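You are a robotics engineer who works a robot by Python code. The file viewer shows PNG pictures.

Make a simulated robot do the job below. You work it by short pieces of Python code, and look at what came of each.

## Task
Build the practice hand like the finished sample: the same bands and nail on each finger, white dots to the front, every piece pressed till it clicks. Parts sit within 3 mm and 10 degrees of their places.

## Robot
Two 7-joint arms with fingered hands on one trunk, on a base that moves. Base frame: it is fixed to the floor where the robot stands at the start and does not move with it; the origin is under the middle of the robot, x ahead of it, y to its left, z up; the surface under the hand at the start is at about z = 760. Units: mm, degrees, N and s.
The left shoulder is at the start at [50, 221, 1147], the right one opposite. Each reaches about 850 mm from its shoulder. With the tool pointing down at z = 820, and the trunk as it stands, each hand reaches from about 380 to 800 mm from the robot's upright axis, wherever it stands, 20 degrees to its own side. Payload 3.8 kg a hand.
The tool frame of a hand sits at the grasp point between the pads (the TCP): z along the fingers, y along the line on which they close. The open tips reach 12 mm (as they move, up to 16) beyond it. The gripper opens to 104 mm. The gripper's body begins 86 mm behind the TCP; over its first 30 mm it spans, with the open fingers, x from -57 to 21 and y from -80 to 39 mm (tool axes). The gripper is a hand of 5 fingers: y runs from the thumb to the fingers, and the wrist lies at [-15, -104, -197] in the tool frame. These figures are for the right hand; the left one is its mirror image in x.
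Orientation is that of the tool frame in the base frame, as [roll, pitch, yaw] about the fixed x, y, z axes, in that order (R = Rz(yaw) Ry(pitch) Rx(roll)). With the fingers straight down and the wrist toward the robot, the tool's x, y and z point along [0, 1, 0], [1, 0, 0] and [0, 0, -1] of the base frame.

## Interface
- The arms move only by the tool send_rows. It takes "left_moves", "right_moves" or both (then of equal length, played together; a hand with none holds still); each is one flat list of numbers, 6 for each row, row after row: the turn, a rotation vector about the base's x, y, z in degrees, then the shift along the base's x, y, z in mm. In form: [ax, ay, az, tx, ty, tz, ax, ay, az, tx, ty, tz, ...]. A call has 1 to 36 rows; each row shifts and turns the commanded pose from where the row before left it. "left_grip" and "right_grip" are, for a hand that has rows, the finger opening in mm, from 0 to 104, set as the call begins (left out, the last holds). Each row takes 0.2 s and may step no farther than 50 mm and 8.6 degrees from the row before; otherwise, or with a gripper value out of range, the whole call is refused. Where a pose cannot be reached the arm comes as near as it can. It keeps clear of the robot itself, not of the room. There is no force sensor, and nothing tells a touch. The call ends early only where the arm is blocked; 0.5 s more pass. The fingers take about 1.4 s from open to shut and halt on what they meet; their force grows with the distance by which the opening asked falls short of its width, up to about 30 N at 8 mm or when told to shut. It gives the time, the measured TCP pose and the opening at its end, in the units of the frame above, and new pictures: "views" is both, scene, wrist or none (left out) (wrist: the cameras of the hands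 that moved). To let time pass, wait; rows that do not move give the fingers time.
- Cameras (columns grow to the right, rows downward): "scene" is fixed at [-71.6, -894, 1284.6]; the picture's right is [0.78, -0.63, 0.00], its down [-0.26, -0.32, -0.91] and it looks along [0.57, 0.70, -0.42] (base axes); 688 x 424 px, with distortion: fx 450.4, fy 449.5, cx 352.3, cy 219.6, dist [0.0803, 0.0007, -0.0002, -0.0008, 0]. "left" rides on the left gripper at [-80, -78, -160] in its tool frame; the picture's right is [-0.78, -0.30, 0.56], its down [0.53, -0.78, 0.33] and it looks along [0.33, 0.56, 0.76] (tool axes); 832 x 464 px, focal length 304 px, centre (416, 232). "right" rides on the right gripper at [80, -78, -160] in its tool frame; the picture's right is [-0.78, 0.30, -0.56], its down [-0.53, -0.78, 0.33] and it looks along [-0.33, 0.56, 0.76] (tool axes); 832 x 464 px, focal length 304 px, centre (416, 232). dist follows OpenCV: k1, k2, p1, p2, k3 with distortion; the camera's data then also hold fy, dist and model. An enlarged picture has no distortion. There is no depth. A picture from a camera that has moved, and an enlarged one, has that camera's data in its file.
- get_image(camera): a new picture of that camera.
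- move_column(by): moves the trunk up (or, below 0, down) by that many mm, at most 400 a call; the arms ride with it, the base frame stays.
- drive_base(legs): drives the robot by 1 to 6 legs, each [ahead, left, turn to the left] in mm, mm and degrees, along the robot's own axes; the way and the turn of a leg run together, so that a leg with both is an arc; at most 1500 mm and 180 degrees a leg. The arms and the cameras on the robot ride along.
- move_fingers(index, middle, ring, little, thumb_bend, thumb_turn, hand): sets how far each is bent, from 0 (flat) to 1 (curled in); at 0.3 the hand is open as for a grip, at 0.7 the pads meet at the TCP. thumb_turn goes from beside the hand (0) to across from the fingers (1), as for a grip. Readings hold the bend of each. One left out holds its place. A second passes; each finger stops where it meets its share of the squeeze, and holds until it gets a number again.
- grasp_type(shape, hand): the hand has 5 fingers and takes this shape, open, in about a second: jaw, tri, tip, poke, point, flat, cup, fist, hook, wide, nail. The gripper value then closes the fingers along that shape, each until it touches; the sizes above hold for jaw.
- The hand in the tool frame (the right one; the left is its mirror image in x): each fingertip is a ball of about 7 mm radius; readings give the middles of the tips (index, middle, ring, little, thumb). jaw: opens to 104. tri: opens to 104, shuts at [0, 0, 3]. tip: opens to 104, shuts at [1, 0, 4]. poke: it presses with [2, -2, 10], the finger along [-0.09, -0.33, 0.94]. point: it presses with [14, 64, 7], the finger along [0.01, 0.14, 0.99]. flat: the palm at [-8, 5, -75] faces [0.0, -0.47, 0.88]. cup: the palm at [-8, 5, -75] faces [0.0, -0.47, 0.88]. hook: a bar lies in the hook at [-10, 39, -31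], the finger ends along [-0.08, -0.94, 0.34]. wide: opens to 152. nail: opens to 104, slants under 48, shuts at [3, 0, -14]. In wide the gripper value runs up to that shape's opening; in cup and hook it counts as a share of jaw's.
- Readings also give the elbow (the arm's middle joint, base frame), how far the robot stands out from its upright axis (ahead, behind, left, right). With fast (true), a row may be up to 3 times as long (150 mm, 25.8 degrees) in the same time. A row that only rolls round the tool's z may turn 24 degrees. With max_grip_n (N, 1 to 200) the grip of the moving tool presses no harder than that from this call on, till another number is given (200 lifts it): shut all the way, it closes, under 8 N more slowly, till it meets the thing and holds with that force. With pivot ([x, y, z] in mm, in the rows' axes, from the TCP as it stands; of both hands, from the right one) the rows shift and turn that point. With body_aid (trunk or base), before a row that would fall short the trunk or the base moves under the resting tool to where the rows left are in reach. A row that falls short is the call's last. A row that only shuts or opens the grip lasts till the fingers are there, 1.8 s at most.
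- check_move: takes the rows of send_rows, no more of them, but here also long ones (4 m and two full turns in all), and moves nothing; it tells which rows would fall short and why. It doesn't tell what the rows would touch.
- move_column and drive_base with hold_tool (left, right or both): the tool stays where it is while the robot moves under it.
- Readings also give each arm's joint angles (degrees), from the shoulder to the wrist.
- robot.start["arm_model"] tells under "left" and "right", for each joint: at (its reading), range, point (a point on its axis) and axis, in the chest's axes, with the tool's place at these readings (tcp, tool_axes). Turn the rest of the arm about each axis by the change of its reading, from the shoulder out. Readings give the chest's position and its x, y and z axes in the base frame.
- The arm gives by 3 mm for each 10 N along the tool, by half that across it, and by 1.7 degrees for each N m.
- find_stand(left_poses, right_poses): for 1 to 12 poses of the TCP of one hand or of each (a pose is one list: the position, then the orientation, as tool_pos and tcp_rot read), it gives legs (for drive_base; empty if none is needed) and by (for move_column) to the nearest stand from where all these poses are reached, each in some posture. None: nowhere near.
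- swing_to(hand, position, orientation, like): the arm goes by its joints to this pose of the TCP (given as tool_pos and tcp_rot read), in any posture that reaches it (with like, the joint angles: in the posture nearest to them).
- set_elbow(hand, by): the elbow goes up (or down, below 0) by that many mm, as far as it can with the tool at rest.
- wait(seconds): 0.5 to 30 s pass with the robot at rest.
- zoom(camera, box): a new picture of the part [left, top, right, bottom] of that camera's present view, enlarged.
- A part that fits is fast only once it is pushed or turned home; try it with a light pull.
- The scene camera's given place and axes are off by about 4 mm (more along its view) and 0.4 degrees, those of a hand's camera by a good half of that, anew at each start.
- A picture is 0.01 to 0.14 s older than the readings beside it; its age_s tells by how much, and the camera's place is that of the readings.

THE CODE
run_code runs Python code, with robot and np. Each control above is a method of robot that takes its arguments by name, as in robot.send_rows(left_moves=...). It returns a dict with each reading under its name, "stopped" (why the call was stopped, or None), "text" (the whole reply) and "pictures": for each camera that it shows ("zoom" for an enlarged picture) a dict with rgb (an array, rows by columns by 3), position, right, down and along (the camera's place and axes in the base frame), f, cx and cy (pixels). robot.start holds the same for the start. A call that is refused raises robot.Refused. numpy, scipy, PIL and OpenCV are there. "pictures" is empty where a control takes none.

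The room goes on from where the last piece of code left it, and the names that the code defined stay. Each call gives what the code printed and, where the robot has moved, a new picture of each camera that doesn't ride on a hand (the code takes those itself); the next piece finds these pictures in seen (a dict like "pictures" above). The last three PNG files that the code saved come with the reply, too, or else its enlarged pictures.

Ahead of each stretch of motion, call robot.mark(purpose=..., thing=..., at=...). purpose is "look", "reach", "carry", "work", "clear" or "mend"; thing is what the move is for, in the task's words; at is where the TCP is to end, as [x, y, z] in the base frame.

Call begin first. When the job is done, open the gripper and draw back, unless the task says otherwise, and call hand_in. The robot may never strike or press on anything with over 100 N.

Request:
begin()

```text
The code runs in /workdir/runs/start0.
clock: 0.0
left_tool_pos: [524.1, 270.4, 1169.3]
left_tcp_rot: [180.0, 0.1, 90.0]
left_opening: 103.4
left_shape: jaw
left_bend: [0.3, 0.3, 0.3, 0.3, 0.3, 0.97]
left_fingertips: [[-6.5, 58.3, 3.8], [11.4, 59.6, 4.8], [27.5, 60.2, -0.2], [42.5, 57.8, -18.7], [0.0, -59.5, 2.3]]
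left_joint angles: [79.6, 43.0, -23.9, 102.8, 54.9, -114.6, 28.9]
left_elbow: [272.4, 411.9, 1104.3]
right_tool_pos: [419.0, -96.8, 1116.4]
right_tcp_rot: [180.0, 0.1, 90.0]
right_opening: 103.8
right_shape: jaw
right_bend: [0.3, 0.3, 0.3, 0.3, 0.3, 0.97]
right_fingertips: [[4.9, 58.4, 3.3], [-10.2, 59.2, 3.5], [-27.8, 59.5, -0.6], [-43.4, 57.2, -19.3], [-0.6, -58.0, 2.0]]
right_joint angles: [104.1, 45.5, -63.3, 126.8, 74.6, -105.2, 74.3]
right_elbow: [271.0, -410.0, 1183.3]
trunk travel left (down, up): [-225.0, 231.0]
robot x, y, heading: [1.5, 3.1, -0.1]
stands out: [600.0, 316.0, 491.0, 478.0]
chest position: [11.7, 0.0, 1151.9]
chest axes: [[0.99, 0.0, -0.1411], [0.0, 1.0, 0.0], [0.1411, 0.0, 0.99]]
at 0 s; pictures: scene
```

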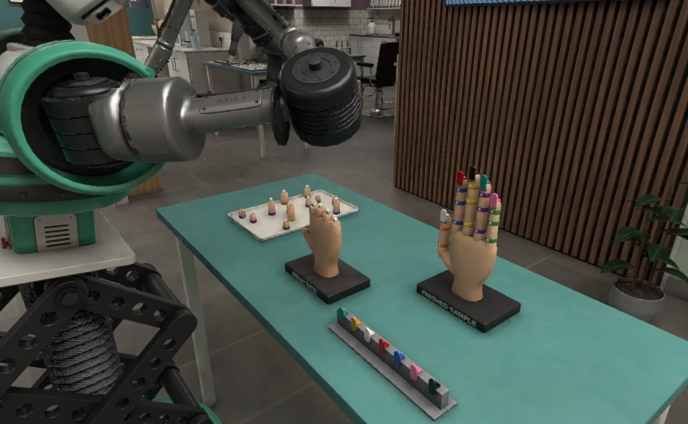

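```python
from PIL import Image
import json
print(robot.start.keys())
print(robot.start['text'])
print(robot.start['arm_model'])
def sv(p,name):
    Image.fromarray(p['rgb']).save(name)
Z={}
for n,b in dict(sample=[410,155,530,335],prac=[275,190,385,310],tray=[220,175,365,250]).items():
    r=robot.zoom(camera='scene',box=b)
    Z[n]=r['pictures']['zoom']
    print(n,{k:v for k,v in Z[n].items() if k!='rgb'},Z[n]['rgb'].shape)
    sv(Z[n],f'z_{n}.png')
```

```text
dict_keys(['stopped', 'text', 'clock', 'left_tool_pos', 'left_tcp_rot', 'left_opening', 'left_shape', 'left_bend', 'left_fingertips', 'left_joint angles', 'left_elbow', 'right_tool_pos', 'right_tcp_rot', 'right_opening', 'right_shape', 'right_bend', 'right_fingertips', 'right_joint angles', 'right_elbow', 'trunk travel left (down, up)', 'robot x, y, heading', 'stands out', 'chest position', 'chest axes', 'pictures', 'arm_model'])
clock: 0.0
left_tool_pos: [524.1, 270.4, 1169.3]
left_tcp_rot: [180.0, 0.1, 90.0]
left_opening: 103.4
left_shape: jaw
left_bend: [0.3, 0.3, 0.3, 0.3, 0.3, 0.97]
left_fingertips: [[-6.5, 58.3, 3.8], [11.4, 59.6, 4.8], [27.5, 60.2, -0.2], [42.5, 57.8, -18.7], [0.0, -59.5, 2.3]]
left_joint angles: [79.6, 43.0, -23.9, 102.8, 54.9, -114.6, 28.9]
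left_elbow: [272.4, 411.9, 1104.3]
right_tool_pos: [419.0, -96.8, 1116.4]
right_tcp_rot: [180.0, 0.1, 90.0]
right_opening: 103.8
right_shape: jaw
right_bend: [0.3, 0.3, 0.3, 0.3, 0.3, 0.97]
right_fingertips: [[4.9, 58.4, 3.3], [-10.2, 59.2, 3.5], [-27.8, 59.5, -0.6], [-43.4, 57.2, -19.3], [-0.6, -58.0, 2.0]]
right_joint angles: [104.1, 45.5, -63.3, 126.8, 74.6, -105.2, 74.3]
right_elbow: [271.0, -410.0, 1183.3]
trunk travel left (down, up): [-225.0, 231.0]
robot x, y, heading: [1.5, 3.1, -0.1]
stands out: [600.0, 316.0, 491.0, 478.0]
chest position: [11.7, 0.0, 1151.9]
chest axes: [[0.99, 0.0, -0.1411], [0.0, 1.0, 0.0], [0.1411, 0.0, 0.99]]
{'left': {'at': [79.58, 43.04, -23.88, 102.78, 54.87, -114.58, 28.91], 'range': [[-66.0, 170.0], [-23.0, 147.0], [-147.0, 147.0], [2.0, 144.0], [-164.0, 164.0], [-115.0, 115.0], [-172.0, 172.0]], 'point': [[39.7, 152.0, 0.2], [39.7, 221.1, 0.2], [102.6, 280.9, -11.3], [262.5, 411.6, -13.2], [314.1, 383.3, 78.6], [373.7, 285.2, 269.9], [412.6, 285.2, 231.0]], 'axis': [[0.0, -1.0, 0.0], [0.1806, 0.0, 0.9836], [-0.7188, -0.6826, 0.132], [0.5408, -0.6683, -0.5109], [-0.267, 0.4395, -0.8576], [-0.3411, -0.8754, -0.3424], [-0.7085, 0.0, 0.7057]], 'slides': [False, False, False, False, False, False, False], 'tcp': [504.9, 270.2, 89.3], 'tool_axes': [[0.0, 1.0, -0.0001], [0.99, 0.0, 0.1412], [0.1412, -0.0001, -0.99]]}, 'right': {'at': [104.06, 45.47, -63.31, 126.84, 74.65, -105.24, 74.33], 'range': [[-66.0, 170.0], [-23.0, 147.0], [-147.0, 147.0], [2.0, 144.0], [-164.0, 164.0], [-115.0, 115.0], [-172.0, 172.0]], 'point': [[39.7, -152.1, 0.2], [39.7, -221.1, 0.2], [99.3, -283.6, 15.2], [253.4, -410.8, 67.5], [278.4, -319.1, 120.9], [278.2, -111.9, 203.5], [317.1, -111.9, 164.7]], 'axis': [[0.0, -1.0, 0.0], [0.2431, 0.0, -0.97], [0.6803, -0.7129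, 0.1705], [-0.5278, -0.3151, 0.7887], [-0.0009, 0.9289, 0.3705], [0.6793, -0.2713, 0.6819], [0.7083, -0.0007, -0.7059]], 'slides': [False, False, False, False, False, False, False], 'tcp': [409.4, -97.0, 22.9], 'tool_axes': [[0.0014, 1.0, 0.0004], [0.99, -0.0014, 0.1409], [0.1409, 0.0002, -0.99]]}}
sample {'position': array([ -71.6, -894. , 1284.6]), 'right': array([ 0.7755, -0.6313,  0.    ]), 'down': array([-0.2634, -0.3236, -0.9088]), 'along': array([ 0.5738,  0.7048, -0.4172]), 'f': 1054.9, 'cx': 71.0, 'cy': 151.1, 'age_s': 0.042} (420, 688, 3)
prac {'position': array([ -71.6, -894. , 1284.6]), 'right': array([ 0.7755, -0.6313,  0.    ]), 'down': array([-0.2634, -0.3236, -0.9088]), 'along': array([ 0.5738,  0.7048, -0.4172]), 'f': 1578.7, 'cx': 421.6, 'cy': 103.9, 'age_s': 0.042} (420, 688, 3)
tray {'position': array([ -71.6, -894. , 1284.6]), 'right': array([ 0.7755, -0.6313,  0.    ]), 'down': array([-0.2634, -0.3236, -0.9088]), 'along': array([ 0.5738,  0.7048, -0.4172]), 'f': 2151.4, 'cx': 627.1, 'cy': 243.9, 'age_s': 0.042} (420, 688, 3)
at 0 s; pictures: z_sample.png, z_prac.png, z_tray.png
```

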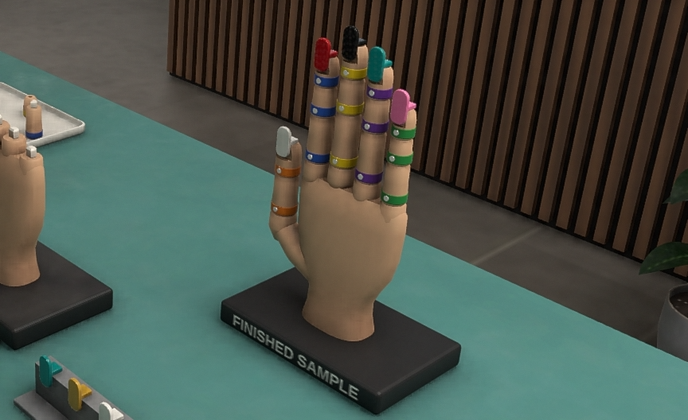

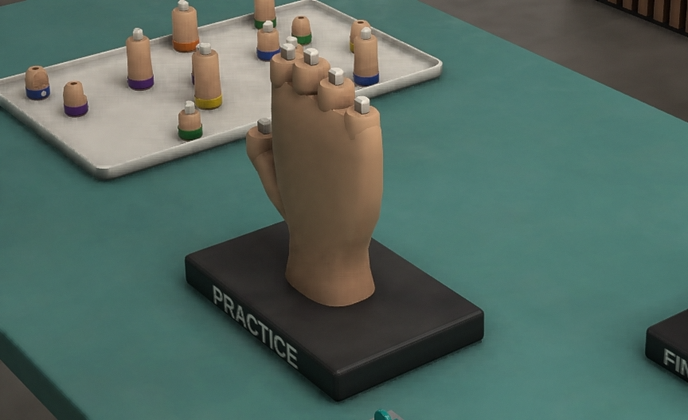

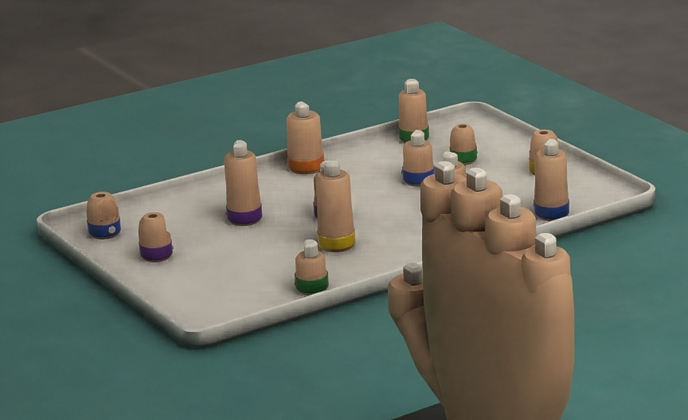

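```python
L0=robot.get_image(camera='left')['pictures']['left']; sv(L0,'l0.png')
R0=robot.get_image(camera='right')['pictures']['right']; sv(R0,'r0.png')
for p in (L0,R0): print({k:v for k,v in p.items() if k!='rgb'})
r=robot.zoom(camera='scene',box=[320,295,470,424]); Z['rack']=r['pictures']['zoom']; sv(Z['rack'],'z_rack.png')
```

```text
{'position': array([ 446. ,  189. , 1328.6]), 'right': array([-0.2966, -0.7758, -0.5569]), 'down': array([-0.777 ,  0.535 , -0.3317]), 'along': array([ 0.5552,  0.3343, -0.7615]), 'f': 304.3, 'cx': 416.0, 'cy': 232.0, 'age_s': 0.047}
{'position': array([ 341.2,  -16.4, 1276.4]), 'right': array([ 0.2965, -0.7758,  0.5569]), 'down': array([-0.7773, -0.5348, -0.3312]), 'along': array([ 0.5549, -0.3346, -0.7616]), 'f': 304.3, 'cx': 416.0, 'cy': 232.0, 'age_s': 0.02}
at 0 s; pictures: l0.png, r0.png, z_rack.png
```

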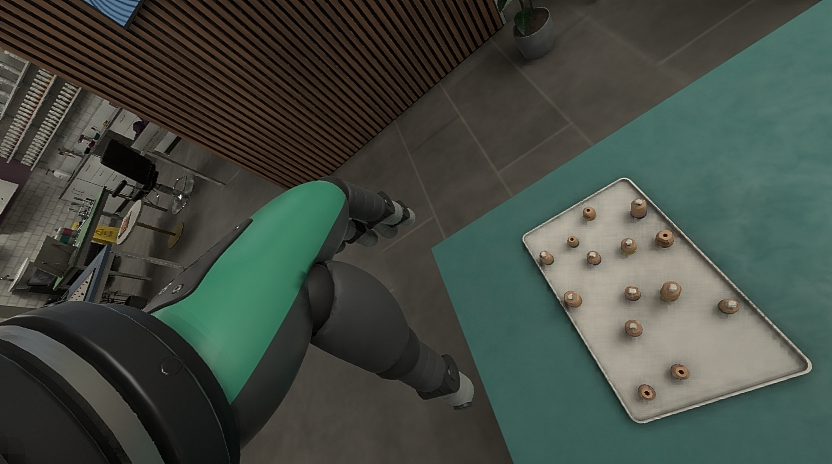

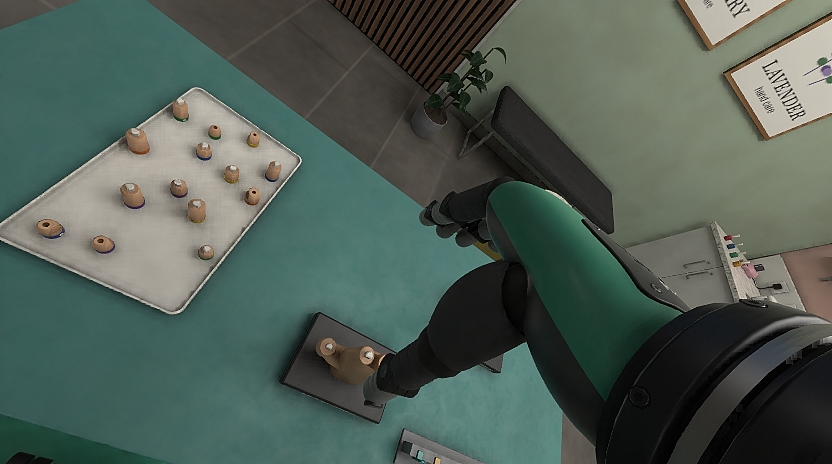

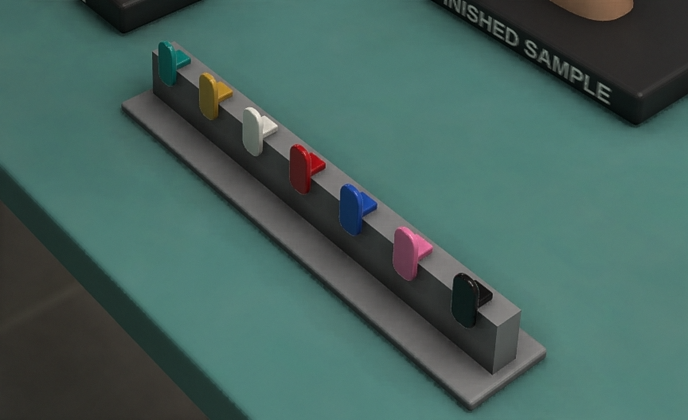

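```python
def zm(cam,box,name=None):
    p=robot.zoom(camera=cam,box=list(map(int,box)))['pictures']['zoom']
    if name: Z[name]=p; sv(p,f'z_{name}.png')
    return p
zm('left',[510,170,830,430],'lt')
zm('right',[0,80,310,320],'rt')
zm('right',[260,300,470,464],'rp')
```

```text
at 0 s; pictures: z_lt.png, z_rt.png, z_rp.png
```

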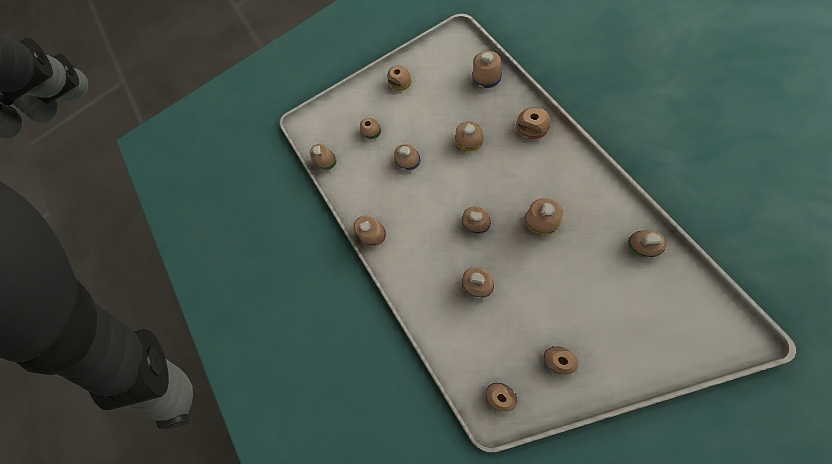

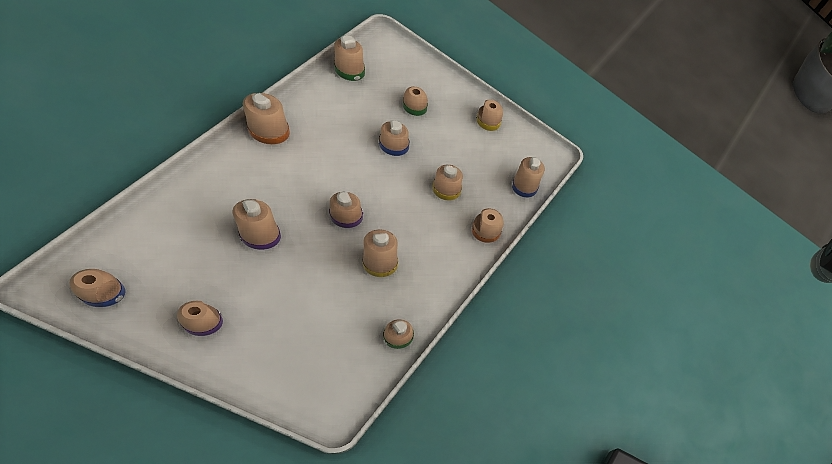

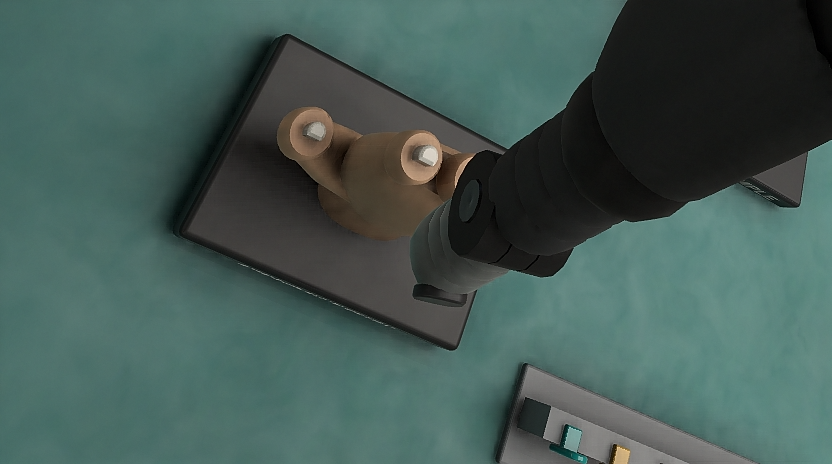

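```python
zm('scene',[425,160,525,222],'s1')
zm('scene',[420,195,520,257],'s2')
zm('scene',[285,190,365,250],'p1')
```

```text
at 0 s; pictures: z_s1.png, z_s2.png, z_p1.png
```

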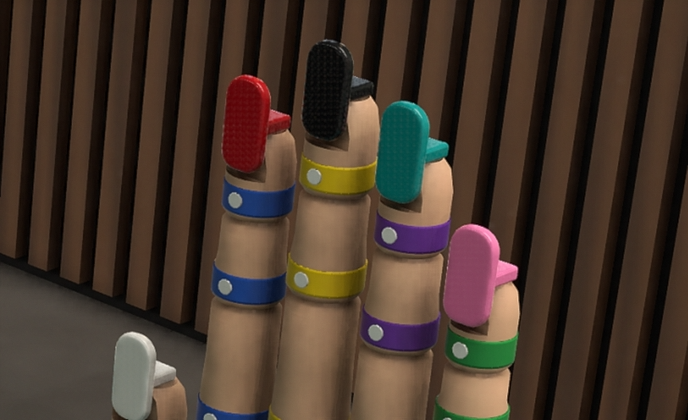

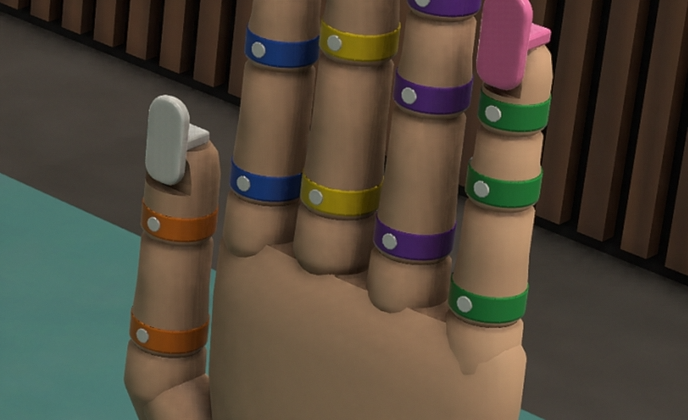

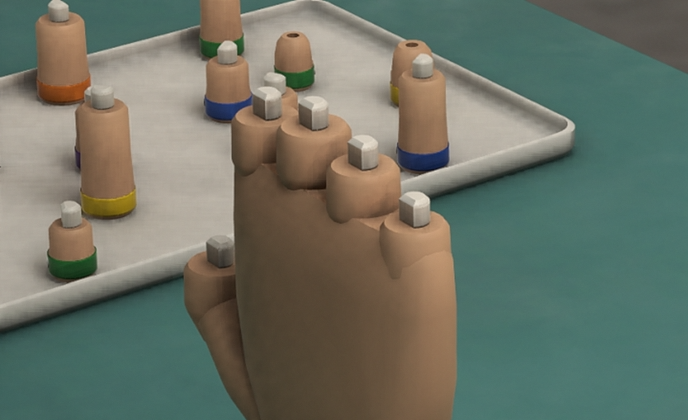

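```python
zm('right',[300,320,400,376],'rp1')
zm('right',[140,85,290,169],'rt1')
zm('right',[150,150,290,228],'rt2')
```

```text
at 0 s; pictures: z_rp1.png, z_rt1.png, z_rt2.png
```

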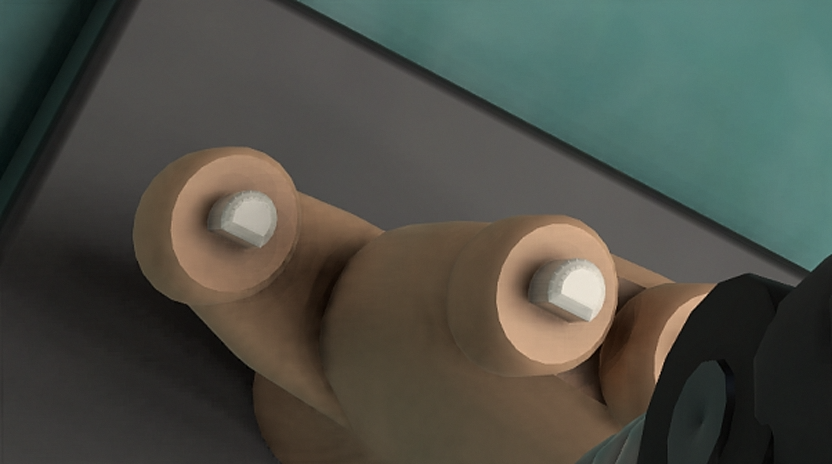

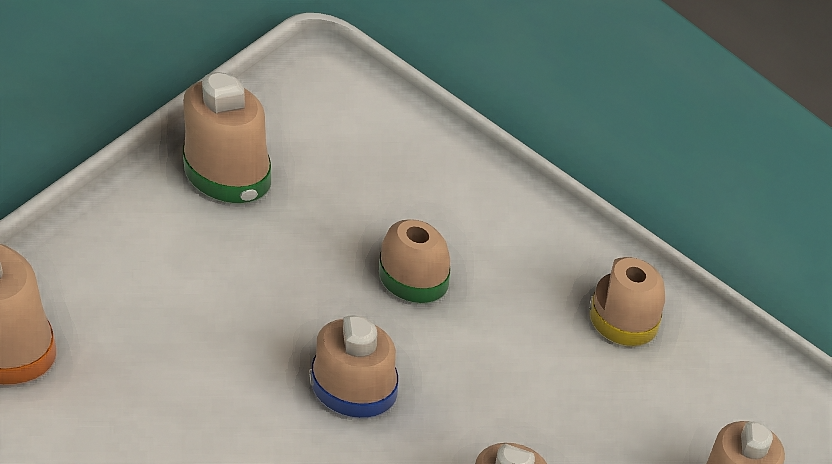

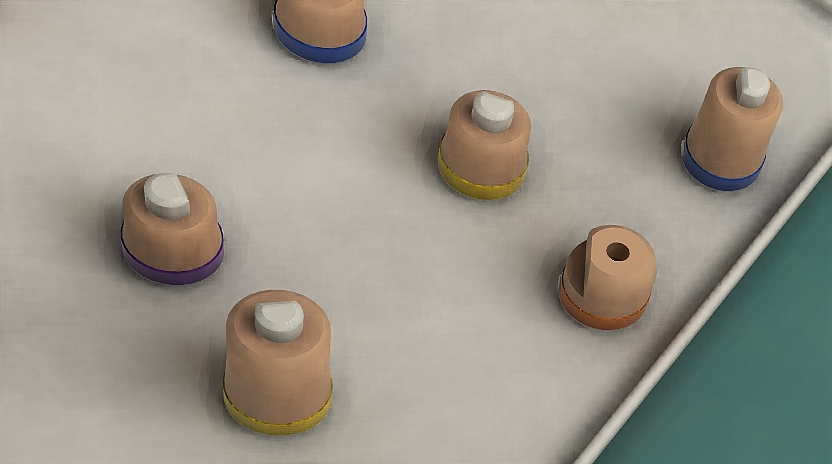

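```python
zm('right',[20,195,150,268],'rt3')
zm('right',[100,115,230,190],'rt4')
zm('right',[110,175,260,270],'rt5')
```

```text
at 0 s; pictures: z_rt3.png, z_rt4.png, z_rt5.png
```

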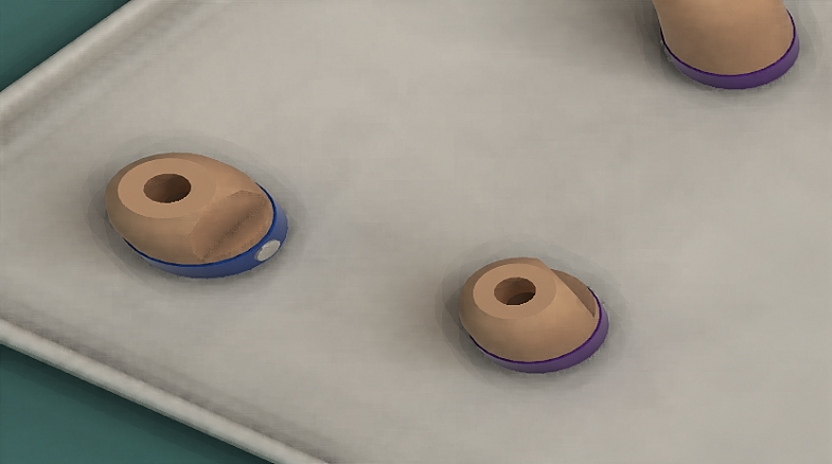

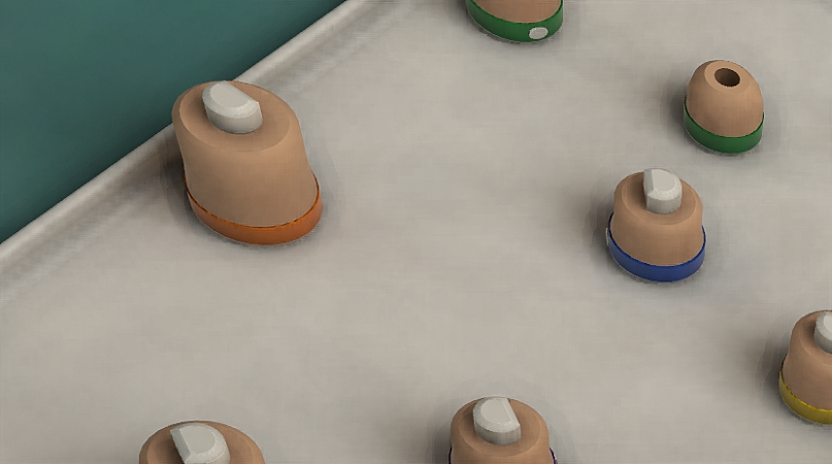

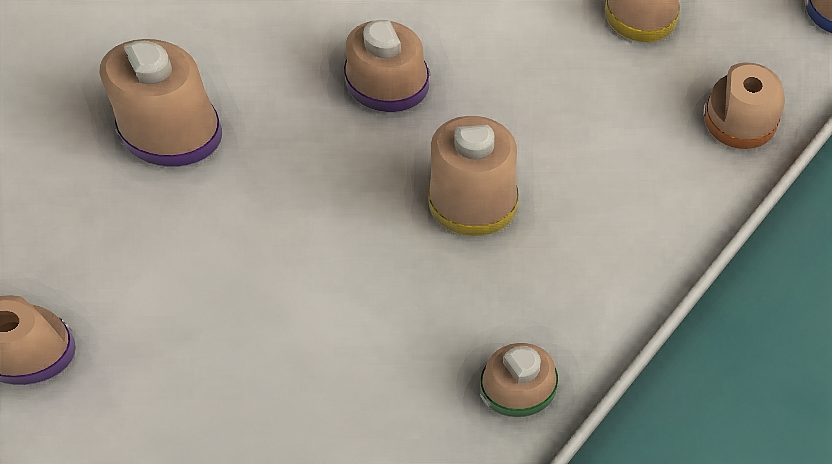

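```python
zm('left',[530,190,690,275],'lt1')
zm('left',[550,270,750,345],'lt2')
zm('left',[600,340,730,412],'lt3')
```

```text
at 0 s; pictures: z_lt1.png, z_lt2.png, z_lt3.png
```

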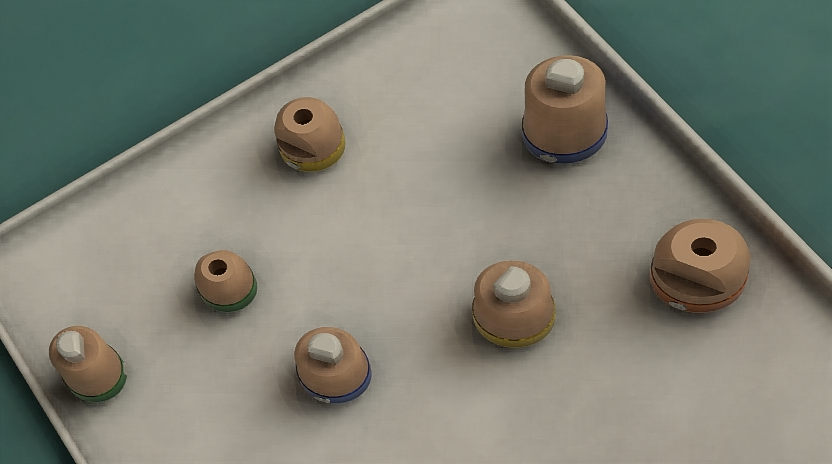

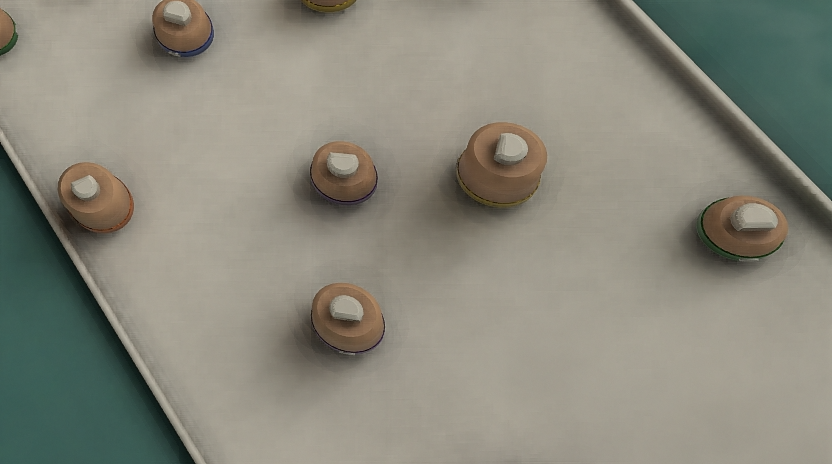

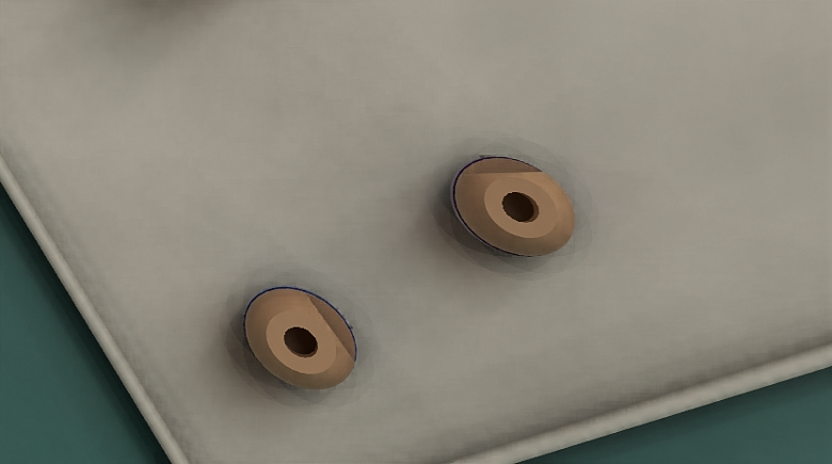

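```python
import cv2, scipy, os
from scipy.spatial.transform import Rotation as Rot
from scipy.optimize import least_squares
np.set_printoptions(precision=2,suppress=True,linewidth=160)
def camR(p): 
    M=np.array([p['right'],p['down'],p['along']],float)
    U,_,Vt=np.linalg.svd(M); return U@Vt
def proj(p,X):
    X=np.asarray(X,float); c=(X-p['position'])@camR(p).T
    return np.stack([p['cx']+p['f']*c[...,0]/c[...,2],p['cy']+p['f']*c[...,1]/c[...,2]],-1)
def ray(p,uv):
    d=np.array([(uv[0]-p['cx'])/p['f'],(uv[1]-p['cy'])/p['f'],1.])@camR(p); return d/np.linalg.norm(d)
def onz(p,uv,z):
    d=ray(p,uv); return p['position']+d*(z-p['position'][2])/d[2]
def tri(obs):
    A=np.zeros((3,3));b=np.zeros(3)
    for p,uv in obs:
        d=ray(p,uv);M=np.eye(3)-np.outer(d,d);A+=M;b+=M@p['position']
    X=np.linalg.solve(A,b)
    e=[np.linalg.norm(np.cross(X-p['position'],ray(p,uv))) for p,uv in obs]
    return X,np.array(e)
O={
'G1':[('rt1',(221,82)),('lt1',(70,341)),('tray',(411,82))],
'G3':[('rt1',(417.5,234.5)),('lt1',(217.5,267.5)),('tray',(462,126))],
'Y3':[('rt1',(636,274.5)),('lt1',(303,117)),('tray',(544,131))],
'B2':[('rt1',(360,327)),('lt1',(323,343)),('tray',(417,133))],
'Y2':[('rt2',(493,103)),('lt1',(512,279)),('tray',(450,154))],
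'B1':[('rt2',(755,79)),('lt1',(565,70)),('tray',(551,142))],
'O2':[('rt2',(618,251.5)),('lt1',(704,246.5))],
'P2':[('rt2',(163,187)),('lt2',(342,161))],
'Y1':[('rt2',(279,314)),('lt2',(513,146)),('tray',(332,163))],
'P1':[('rt5',(145,54)),('lt2',(346,306)),('tray',(239,143))],
'O1':[('rt4',(226,97)),('lt2',(83,186)),('tray',(302,104))],
'G2':[('rt5',(523,359)),('lt2',(757,214)),('tray',(310,242))],
'B3':[('rt3',(167,188)),('lt3',(300.5,341.5)),('tray',(100.5,195))],
'P3':[('rt3',(515,291)),('lt3',(520,207)),('tray',(152,215))],
'pT':[('rp1',(249,215)),('p1',(220,240))],
'pI':[('rp1',(575,284)),('p1',(266,92))],
}
P0={}
for k,v in O.items():
    X,e=tri([(Z[n],uv) for n,uv in v]);P0[k]=X
    X2,e2=tri([(Z[n],uv) for n,uv in v[:2]])
    print(k,X,e,X2,e2)
```

```text
G1 [644.63 212.24 797.02] [1.01 2.48 3.26] [644.16 213.3  794.54] [0.86 0.86]
G3 [648.21 160.91 780.78] [1.41 3.03 3.44] [648.93 162.09 775.53] [1.29 1.29]
Y3 [677.11 112.82 784.52] [1.66 3.21 3.69] [678.47 113.64 778.34] [1.32 1.32]
B2 [607.36 150.07 789.96] [1.31 2.58 2.97] [607.82 151.05 785.18] [1.05 1.05]
Y2 [596.91  99.59 794.59] [1.28 2.46 3.22] [596.86 100.24 790.64] [0.83 0.83]
B1 [639.82  54.77 805.41] [1.1  2.47 2.65] [640.47  54.96 801.27] [1.12 1.12]
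O2 [582.82  56.18 782.39] [1.06 1.06] [582.82  56.18 782.39] [1.06 1.06]
P2 [532.92 138.26 789.44] [0.7 0.7] [532.92 138.26 789.44] [0.7 0.7]
Y1 [513.57  97.19 811.65] [1.36 2.38 3.27] [512.93  97.87 807.91] [0.7 0.7]
P1 [491.26 164.52 808.84] [1.38 2.45 3.26] [490.48 165.68 804.91] [0.75 0.75]
O1 [562.45 213.12 801.25] [1.62 3.13 4.17] [561.91 214.88 796.67] [1.02 1.02]
G2 [472.23  55.44 788.82] [1.53 2.1  2.8 ] [471.72  55.67 783.63] [0.55 0.55]
B3 [415.76 198.28 785.05] [1.63 3.12 3.73] [414.24 200.13 779.52] [1.12 1.12]
P3 [424.28 149.79 786.35] [1.63 2.87 3.3 ] [423.09 151.08 780.42] [1.05 1.05]
pT [ 413.22 -141.4   864.48] [1.07 1.07] [ 413.22 -141.4   864.48] [1.07 1.07]
pI [ 412.73 -171.36  924.33] [0.87 0.87] [ 412.73 -171.36  924.33] [0.87 0.87]
at 0 s; pictures: none, as the robot has not moved
```

```python
# rough layout
for n,uv,z in [('prac',(186,256),780),('prac',(337,371),780),('prac',(483,310),780),('prac',(337,399),760),('prac',(186,277),760),('prac',(483,337),760),
  ('sample',(222,301),780),('sample',(378,391),780),('sample',(461,346),780),('sample',(378,413),760),
  ('rack',(121,104),763),('rack',(470,404),763),('rack',(546,351),763),('rack',(497,326),790),('rack',(521,311),790),('rack',(495,371),763),
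  ('rp',(285,35),780),('rp',(178,232),780),('rp',(456,349),780),('rp',(525,364),763)]:
    print(n,uv,onz(Z[n],uv,z))
for uv in [(266,92),(313,101),(362,141),(414,197),(220,240)]:
    d=ray(Z['p1'],uv);o=Z['p1']['position'];print(o+d*(412.5-o[0])/d[0])
zm('scene',[325,300,405,350],'k1')
zm('scene',[375,340,465,410],'k2')
zm('right',[385,420,470,464],'k3')
```

```text
prac (186, 256) [ 360.9  -126.44  780.  ]
prac (337, 371) [ 359.35 -289.63  780.  ]
prac (483, 310) [ 464.71 -293.23  780.  ]
prac (337, 399) [ 359.96 -288.05  760.  ]
prac (186, 277) [ 363.97 -119.05  760.  ]
prac (483, 337) [ 465.97 -292.29  760.  ]
sample (222, 301) [ 526.27 -369.    780.  ]
sample (378, 391) [ 526.55 -532.09  780.  ]
sample (461, 346) [ 628.5  -539.04  780.  ]
sample (378, 413) [ 527.44 -534.34  760.  ]
rack (121, 104) [ 315.61 -346.54  763.  ]
rack (470, 404) [ 311.01 -604.98  763.  ]
rack (546, 351) [ 359.26 -606.83  763.  ]
rack (497, 326) [ 331.5  -599.48  790.  ]
rack (521, 311) [ 346.2  -600.43  790.  ]
rack (495, 371) [ 332.99 -599.93  763.  ]
rp (285, 35) [ 464.34 -126.52  780.  ]
rp (178, 232) [ 358.2  -123.89  780.  ]
rp (456, 349) [ 355.68 -292.49  780.  ]
rp (525, 364) [ 362.01 -349.81  763.  ]
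[ 412.5  -173.15  925.35]
[ 412.5  -197.41  930.33]
[ 412.5  -221.29  925.68]
[ 412.5  -245.69  916.67]
[ 412.5  -144.4   866.21]
at 0 s; pictures: z_k1.png, z_k2.png, z_k3.png
```

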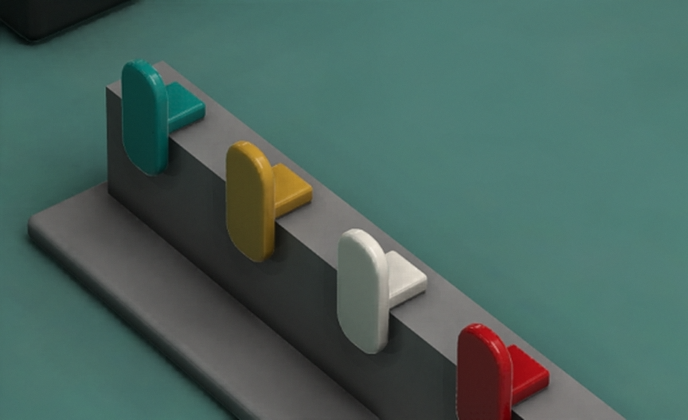

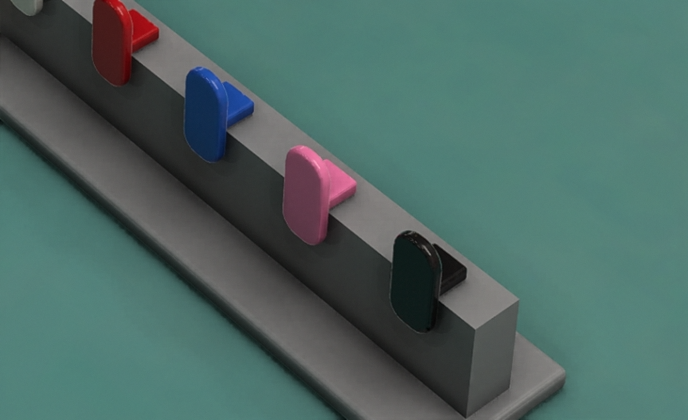

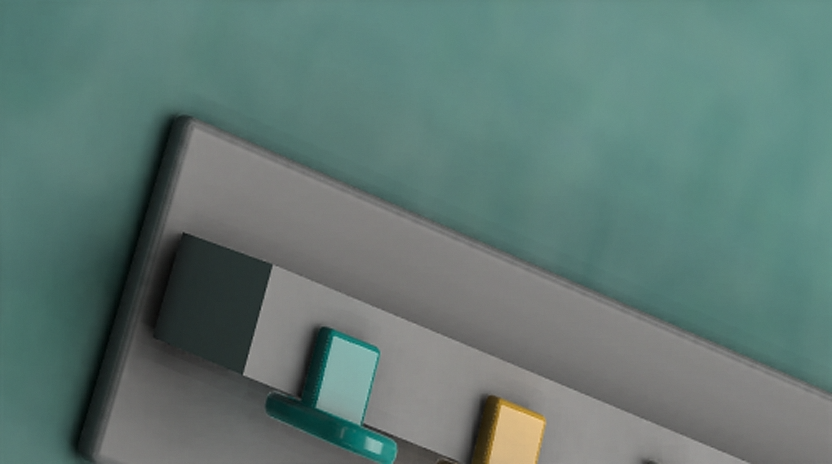

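```python
AM=robot.start['arm_model']
def fk(hand,q,chest=None,full=False):
    m=AM[hand]; R=np.eye(3); t=np.zeros(3); pts=[]
    for i in range(7):
        a=np.array(m['axis'][i]);a/=np.linalg.norm(a);p=np.array(m['point'][i])
        pts.append(R@p+t)
        Ri=Rot.from_rotvec(a*np.radians(q[i]-m['at'][i])).as_matrix()
        t=R@(p-Ri@p)+t; R=R@Ri
    pos=R@np.array(m['tcp'])+t; Rt=R@np.array(m['tool_axes']).T
    cp,cR=chest if chest else CH
    if full: return cR@pos+cp,cR@Rt,np.array([cR@x+cp for x in pts])
    return cR@pos+cp,cR@Rt
CH=(np.array(robot.start['chest position']),np.array(robot.start['chest axes']).T)
def Rtool(yaw): return Rot.from_euler('xyz',[180,0,yaw],degrees=True).as_matrix()
for h in ('left','right'): print(fk(h,AM[h]['at'],full=True))
def ik(hand,pos,R,q0,chest=None,marg=3):
    rg=np.array(AM[hand]['range']);lo=rg[:,0]+marg;hi=rg[:,1]-marg
    def f(q):
        p,Rq=fk(hand,q,chest)
        return np.r_[p-pos,Rot.from_matrix(Rq@R.T).as_rotvec()*300,(q-q0)*0.002]
    s=least_squares(f,np.clip(q0,lo+.1,hi-.1),bounds=(lo,hi),max_nfev=60)
    return s.x,np.linalg.norm(s.fun[:6])
FL={ # flat-edge end points (picture, two pixels, a pixel on the round side)
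'G1':('rt1',(216,91),(243,86),(218,77)),
'B2':('lt1',(310,347),(334,352),(326,337)),
'Y2':('rt2',(481,93),(512,100),(492,112)),
'B1':('lt1',(550,75),(575,80),(567,62)),
'P2':('lt2',(330,152),(355,155),(342,170)),
'Y1':('lt2',(502,135),(500,157),(522,147)),
'P1':('lt2',(333,310),(361,314),(346,298)),
'O1':('rt4',(228,84),(257,102),(215,105)),
'G2':('lt2',(739,223),(775,223),(757,206)),
'O2':('lt1',(677,249),(715,264),(708,235)),
'P3':('lt3',(468,173),(542,172),(520,207)),
'B3':('lt3',(307,294),(354,359),(300,341)),
'Y3':('lt1',(278,138),(314,153),(303,117)),
'pT':('rp1',(233,226),(265,238),(250,200)),
'pI':('rp1',(560,291),(591,308),(577,270)),
}
TH0={}
for k,(n,a,b,c) in FL.items():
    z=P0[k][2]-3
    A,B,C=[onz(Z[n],u,z) for u in (a,b,c)]
    d=B-A; nrm=np.array([d[1],-d[0],0]); 
    if nrm@(C-A)>0: nrm=-nrm
    TH0[k]=np.degrees(np.arctan2(nrm[1],nrm[0]))
    print(k,round(TH0[k]),'needed turn',round((180-TH0[k]+180)%360-180))
```

```text
(array([ 524.15,  270.2 , 1169.07]), array([[-0.,  1.,  0.],
       [ 1.,  0., -0.],
       [-0.,  0., -1.]]), array([[  51.03,  152.  , 1146.5 ],
       [  51.03,  221.1 , 1146.5 ],
       [ 111.68,  280.9 , 1126.24],
       [ 269.71,  411.6 , 1101.79],
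       [ 333.75,  383.3 , 1185.39],
       [ 419.75,  285.2 , 1366.37],
       [ 452.77,  285.2 , 1322.37]]))
(array([ 420.24,  -97.  , 1116.8 ]), array([[ 0.,  1., -0.],
       [ 1., -0.,  0.],
       [ 0., -0., -1.]]), array([[  51.03, -152.1 , 1146.5 ],
       [  51.03, -221.1 , 1146.5 ],
       [ 112.15, -283.6 , 1152.94],
       [ 272.09, -410.8 , 1182.97],
       [ 304.37, -319.1 , 1232.31],
       [ 315.83, -111.9 , 1314.11],
       [ 348.87, -111.9 , 1270.21]]))
G1 -115 needed turn -65
B2 134 needed turn 46
Y2 26 needed turn 154
B1 127 needed turn 53
P2 -37 needed turn -143
Y1 50 needed turn 130
P1 146 needed turn 34
O1 -1 needed turn -179
G2 153 needed turn 27
O2 118 needed turn 62
P3 -20 needed turn -160
B3 -88 needed turn -92
Y3 117 needed turn 63
pT -176 needed turn -4
pI 177 needed turn 3
at 0 s; pictures: none, as the robot has not moved
```

```python
def yawrange(hand,pos,chest=None,q0=None):
    q0=np.array(AM[hand]['at'],float) if q0 is None else q0
    q,e=ik(hand,np.array(pos,float),Rtool(90),q0,chest)
    out=[]
    for s in (-1,1):
        qq=q.copy();last=None
        for d in range(0,271,10):
            qq,e=ik(hand,np.array(pos,float),Rtool(90+s*d),qq,chest)
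            if e<2: last=90+s*d
            else: break
        out.append(last)
    return out,q.round()
for dz in (0,100):
  ch=(CH[0]+[0,0,dz],CH[1])
  for h in ('right','left'):
    for pos in [(415,198,780),(645,212,790),(640,55,795),(472,55,780),(412,-143,880),(412,-196,950),(412,-196,1040),(412,-244,1000),(330,-380,810),(330,-580,810)]:
        print(dz,h,pos,*yawrange(h,pos,ch))
```

```text
0 right (415, 198, 780) [70, 230] [  77.  -10. -101.   81.   33.  -86.  100.]
0 right (645, 212, 790) [None, None] [ 79. -20. -90.  34.  39. -56.  69.]
0 right (640, 55, 795) [50, 160] [ 81.   3. -91.  58.  42. -61.  68.]
0 right (472, 55, 780) [-20, 270] [ 76.  17. -96. 100.  29. -81.  92.]
0 right (412, -143, 880) [10, 330] [ 78.  63. -85. 139.  38. -80.  80.]
0 right (412, -196, 950) [None, None] [ 149.   67. -142.  141.   62.  -62.   78.]
0 right (412, -196, 1040) [-30, 310] [ 87.  72. -58. 139.  70. -90.  63.]
0 right (412, -244, 1000) [90, 310] [ 127.   86. -108.  141.   69.  -74.   58.]
0 right (330, -380, 810) [70, 360] [ 66. 113. -95. 137.  35. -29.  57.]
0 right (330, -580, 810) [-80, 240] [  78.  115. -101.  102.  113.  -24.  -30.]
0 left (415, 198, 780) [-140, 180] [ 23.  63. -45. 132.  20. -69.  63.]
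0 left (645, 212, 790) [10, 180] [ 46.  27. -33.  80.  25. -67.  25.]
0 left (640, 55, 795) [10, 160] [ 60.  17. -58.  74.  23. -69.  48.]
0 left (472, 55, 780) [-130, 190] [ 49.  35. -68. 114.  16. -82.  69.]
0 left (412, -143, 880) [-90, 150] [  65.   -0.  -77.  102.   20. -106.   82.]
0 left (412, -196, 950) [-60, 120] [  87.  -10.  -82.   91.   42. -103.   91.]
0 left (412, -196, 1040) [-60, 120] [ 102.  -10.  -78.   89.   56. -105.   91.]
0 left (412, -244, 1000) [-40, 90] [  96.  -20.  -80.   78.   48. -102.   89.]
0 left (330, -380, 810) [None, None] [ 59. -20. -90.  80.  14. -88.  94.]
0 left (330, -580, 810) [None, None] [ 57. -20. -90.  76.  10. -69.  96.]
100 right (415, 198, 780) [80, 210] [  63.  -13. -103.   67.   21.  -76.   98.]
100 right (645, 212, 790) [None, None] [ 69. -20. -90.  29.  29. -47.  73.]
100 right (640, 55, 795) [70, 140] [ 72.  -6. -94.  37.  38. -48.  67.]
100 right (472, 55, 780) [10, 230] [  66.   14. -100.   87.   20.  -71.   94.]
100 right (412, -143, 880) [0, 320] [ 69.  60. -94. 131.  21. -71.  85.]
100 right (412, -196, 950) [0, 320] [ 72.  74. -84. 139.  34. -69.  75.]
100 right (412, -196, 1040) [None, None] [ 132.   72. -127.  141.   58.  -67.   76.]
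100 right (412, -244, 1000) [90, 310] [ 128.   85. -131.  141.   49.  -63.   67.]
100 right (330, -380, 810) [-40, 360] [  71.   99. -115.  124.    3.  -26.   84.]
100 right (330, -580, 810) [-90, 360] [ 34. 100. -81.  91.  18.  10.  74.]
100 left (415, 198, 780) [-130, 210] [ 16.  55. -49. 117.   7. -58.  64.]
100 left (645, 212, 790) [30, 160] [ 44.  25. -40.  65.  24. -51.  28.]
100 left (640, 55, 795) [20, 140] [ 55.  12. -61.  60.  18. -55.  50.]
100 left (472, 55, 780) [-110, 190] [ 43.  32. -73. 101.   7. -69.  73.]
100 left (412, -143, 880) [-80, 130] [ 52.   1. -79.  94.   7. -95.  80.]
100 left (412, -196, 950) [-60, 120] [  61.  -10.  -78.   88.   14. -101.   81.]
100 left (412, -196, 1040) [-60, 120] [  84.  -10.  -82.   91.   39. -104.   90.]
100 left (412, -244, 1000) [-40, 90] [ 79. -19. -84.  78.  32. -99.  88.]
100 left (330, -380, 810) [None, None] [ 44. -20. -90.  70.  -2. -78.  92.]
100 left (330, -580, 810) [None, None] [ 43. -20. -90.  69.  -3. -63.  95.]
at 0 s; pictures: none, as the robot has not moved
```

```python
S0=robot.get_image(camera='scene')['pictures']['scene']
def und(uv):
    K=np.array([[450.4,0,352.3],[0,449.5,219.6],[0,0,1]]);x=cv2.undistortPoints(np.array([[uv]],float),K,np.array([0.0803,0.0007,-0.0002,-0.0008,0]))[0,0]
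    return (S0['cx']+S0['f']*x[0],S0['cy']+S0['f']*x[1])
for uv in [(157,208),(350,423),(315,174),(687,360)]: print(onz(S0,und(uv),760))
print(onz(S0,und((208,403)),0))
zm('scene',[0,200,360,424],'base')
TH0['G3']=40
fing={'O':(412,-143,858),'B':(412,-172,918),'Y':(412,-196,923),'P':(412,-220,918),'G':(412,-244,909)}
jobs=[]
for k in P0:
    if k[0]=='p':continue
    d=(180-TH0[k])%360
    y2=270 if 100<d<240 else 90
    y1=(y2-d+90)%360-90
    jobs.append((k,np.array([*P0[k][:2],P0[k][2]-15]),y1,np.array(fing[k[0]])+[0,0,{'1':35,'2':55,'3':80}[k[1]]],y2))
    print(k,round(y1),y2)
def chest_at(dx,dy,dth,dz):
    Rz=Rot.from_euler('z',dth,degrees=True).as_matrix()
    return (Rz@CH[0]+[dx,dy,dz],Rz@CH[1])
def ikm(hand,pos,R,q0,ch):
    # max-margin IK
    rg=np.array(AM[hand]['range']);mid=rg.mean(1);half=(rg[:,1]-rg[:,0])/2
    def f(q):
        p,Rq=fk(hand,q,ch)
        m=half-np.abs(q-mid)
        return np.r_[p-pos,Rot.from_matrix(Rq@R.T).as_rotvec()*300,0.05*np.maximum(0,30-m),0.003*(q-q0)]
    s=least_squares(f,q0,max_nfev=25)
    return s.x,np.linalg.norm(s.fun[:6]),(half-np.abs(s.x-mid)).min()
import time;t0=time.time()
for st in [(0,150,0,0),(0,220,0,0),(0,220,-15,0),(0,300,-20,0),(0,100,15,0),(0,220,0,-60)]:
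    ch=chest_at(*st);ms=[]
    for k,p1,y1,p2,y2 in jobs:
        q=np.array([70,40,-80,100,30,-75,80.])
        q,e,m=ikm('right',p1,Rtool(y1),q,ch); m1=m if e<2 else -e
        for s in (.33,.66,1):
            q,e,m=ikm('right',p1+(p2-p1)*s,Rtool(y1+(y2-y1)*s),q,ch)
        ms.append((k,round(m1),round(m if e<2 else -e)))
    print(st,ms,round(time.time()-t0))
```

```text
[260.31 413.65 760.  ]
[ 217.24 -534.28  760.  ]
[793.66 380.12 760.  ]
[ 725.44 -772.34  760.  ]
[299.32 379.13   0.  ]
G1 155 90
G3 130 270
Y3 27 90
B2 44 90
Y2 116 270
B1 37 90
O2 28 90
P2 53 270
Y1 140 270
P1 56 90
O1 89 270
G2 63 90
B3 182 90
P3 70 270
(0, 150, 0, 0) [('G1', 21, 14), ('G3', 36, -3), ('Y3', -23, 10), ('B2', 22, 7), ('Y2', 55, 1), ('B1', 30, 6), ('O2', 29, 5), ('P2', 29, 0), ('Y1', 43, 3), ('P1', 29, 11), ('O1', 33, 13), ('G2', 27, 14), ('B3', 44, 7), ('P3', 29, -3)] 1
(0, 220, 0, 0) [('G1', 35, 24), ('G3', 47, -7), ('Y3', -2, 18), ('B2', 28, 14), ('Y2', 57, -3), ('B1', 30, 14), ('O2', 29, 11), ('P2', 27, -4), ('Y1', 41, -1), ('P1', 29, 21), ('O1', 42, 9), ('G2', 27, 24), ('B3', 41, 15), ('P3', 25, -7)] 2
(0, 220, -15, 0) [('G1', -27, 33), ('G3', 12, -6), ('Y3', -48, 28), ('B2', 9, 24), ('Y2', 39, -1), ('B1', 14, 24), ('O2', 23, 22), ('P2', 28, -2), ('Y1', 53, 1), ('P1', 23, 30), ('O1', 25, 9), ('G2', 30, 34), ('B3', 44, 25), ('P3', 26, -4)] 3
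(0, 300, -20, 0) [('G1', -34, 30), ('G3', -8, -37), ('Y3', -47, 44), ('B2', 14, 39), ('Y2', 40, -17), ('B1', 14, 39), ('O2', 25, 35), ('P2', 31, -42), ('Y1', 54, -17), ('P1', 30, 47), ('O1', 30, -6), ('G2', 39, 52), ('B3', 47, 40), ('P3', 32, -25)] 4
(0, 100, 15, 0) [('G1', 46, 1), ('G3', 55, -11), ('Y3', 22, -3), ('B2', 28, -6), ('Y2', 48, -2), ('B1', 26, -6), ('O2', 27, -8), ('P2', 29, -39), ('Y1', 32, -1), ('P1', 22, -2), ('O1', 34, -40), ('G2', 26, 1), ('B3', 38, -5), ('P3', 24, -44)] 5
(0, 220, 0, -60) [('G1', 39, 25), ('G3', 50, -13), ('Y3', 22, 21), ('B2', 24, 16), ('Y2', 52, -10), ('B1', 28, 15), ('O2', 29, 11), ('P2', 27, -11), ('Y1', 37, -8), ('P1', 26, 22), ('O1', 36, 2), ('G2', 22, 26), ('B3', 36, 18), ('P3', 19, -13)] 6
at 0 s; pictures: z_base.png
```

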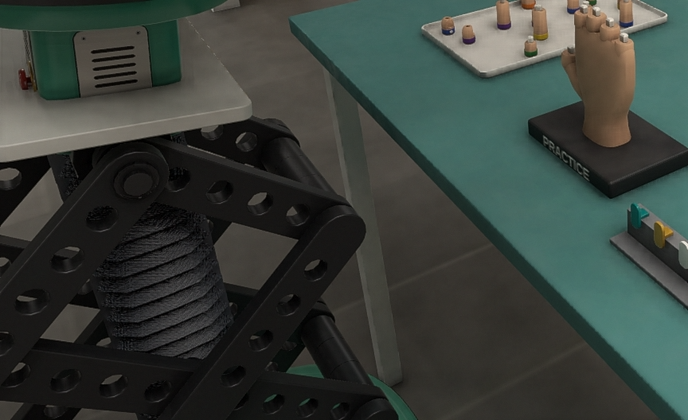

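```python
ST=robot.start
def pose_of(r,h): return np.array(r[h+'_tool_pos'],float),Rot.from_euler('xyz',r[h+'_tcp_rot'],degrees=True).as_matrix()
def chk(h,wps,start=None):
    p,R=pose_of(ST,h); y=ST[h+'_tcp_rot'][2] if start is None else start
    rows=[]
    for pos,yaw in wps:
        n=max(1,int(np.ceil(abs(yaw-y)/90)))
        for i in range(n): rows+= [0,0,(yaw-y)/n,*((np.array(pos,float)-p)/n)]
        p=np.array(pos,float);y=yaw
    return robot.check_move(**{h+'_moves':[float(x) for x in rows]})
sh=np.array([0,150,0])
for k,p1,y1,p2,y2 in jobs[:3]:
    r=chk('right',[(p1-sh+[0,0,80],y1),(p1-sh,y1),(p1-sh+[0,0,80],y1),(p2-sh+[0,0,30],y2),(p2-sh-[0,0,10],y2)])
    print(k,r)
```

```text
G1 {'stopped': None, 'text': 'every row is in reach\nright fingertips at the last pose, as now bent (base frame): [[471.0, -388.0, 932.0], [472.0, -405.0, 931.0], [472.0, -422.0, 935.0], [470.0, -437.0, 954.0], [354.0, -394.0, 933.0]]', 'every row is in reach': '', 'right fingertips at the last pose, as now bent (base frame)': [[471.0, -388.0, 932.0], [472.0, -405.0, 931.0], [472.0, -422.0, 935.0], [470.0, -437.0, 954.0], [354.0, -394.0, 933.0]], 'pictures': {}}
G3 {'stopped': None, 'text': 'every row is in reach\nright fingertips at the last pose, as now bent (base frame): [[355.0, -400.0, 977.0], [354.0, -383.0, 976.0], [354.0, -366.0, 980.0], [356.0, -351.0, 999.0], [472.0, -394.0, 978.0]]', 'every row is in reach': '', 'right fingertips at the last pose, as now bent (base frame)': [[355.0, -400.0, 977.0], [354.0, -383.0, 976.0], [354.0, -366.0, 980.0], [356.0, -351.0, 999.0], [472.0, -394.0, 978.0]], 'pictures': {}}
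Y3 {'stopped': None, 'text': 'right hand would fall short: row 1, 2, 3 (row 1: the arm is stretched; short by 11.0 mm and 2.0 degrees; another posture of the arm reaches the last pose; with body_aid the robot looks for a place from which the rows are in reach)\nright fingertips at the last pose, as now bent (base frame): [[471.0, -340.0, 991.0], [472.0, -357.0, 990.0], [472.0, -374.0, 994.0], [470.0, -389.0, 1013.0], [354.0, -346.0, 992.0]]', 'right hand would fall short': 'row 1, 2, 3 (row 1: the arm is stretched; short by 11.0 mm and 2.0 degrees; another posture of the arm reaches the last pose; with body_aid the robot looks for a place from which the rows are in reach)', 'right fingertips at the last pose, as now bent (base frame)': [[471.0, -340.0, 991.0], [472.0, -357.0, 990.0], [472.0, -374.0, 994.0], [470.0, -389.0, 1013.0], [354.0, -346.0, 992.0]], 'pictures': {}}
at 0 s; pictures: scene
```

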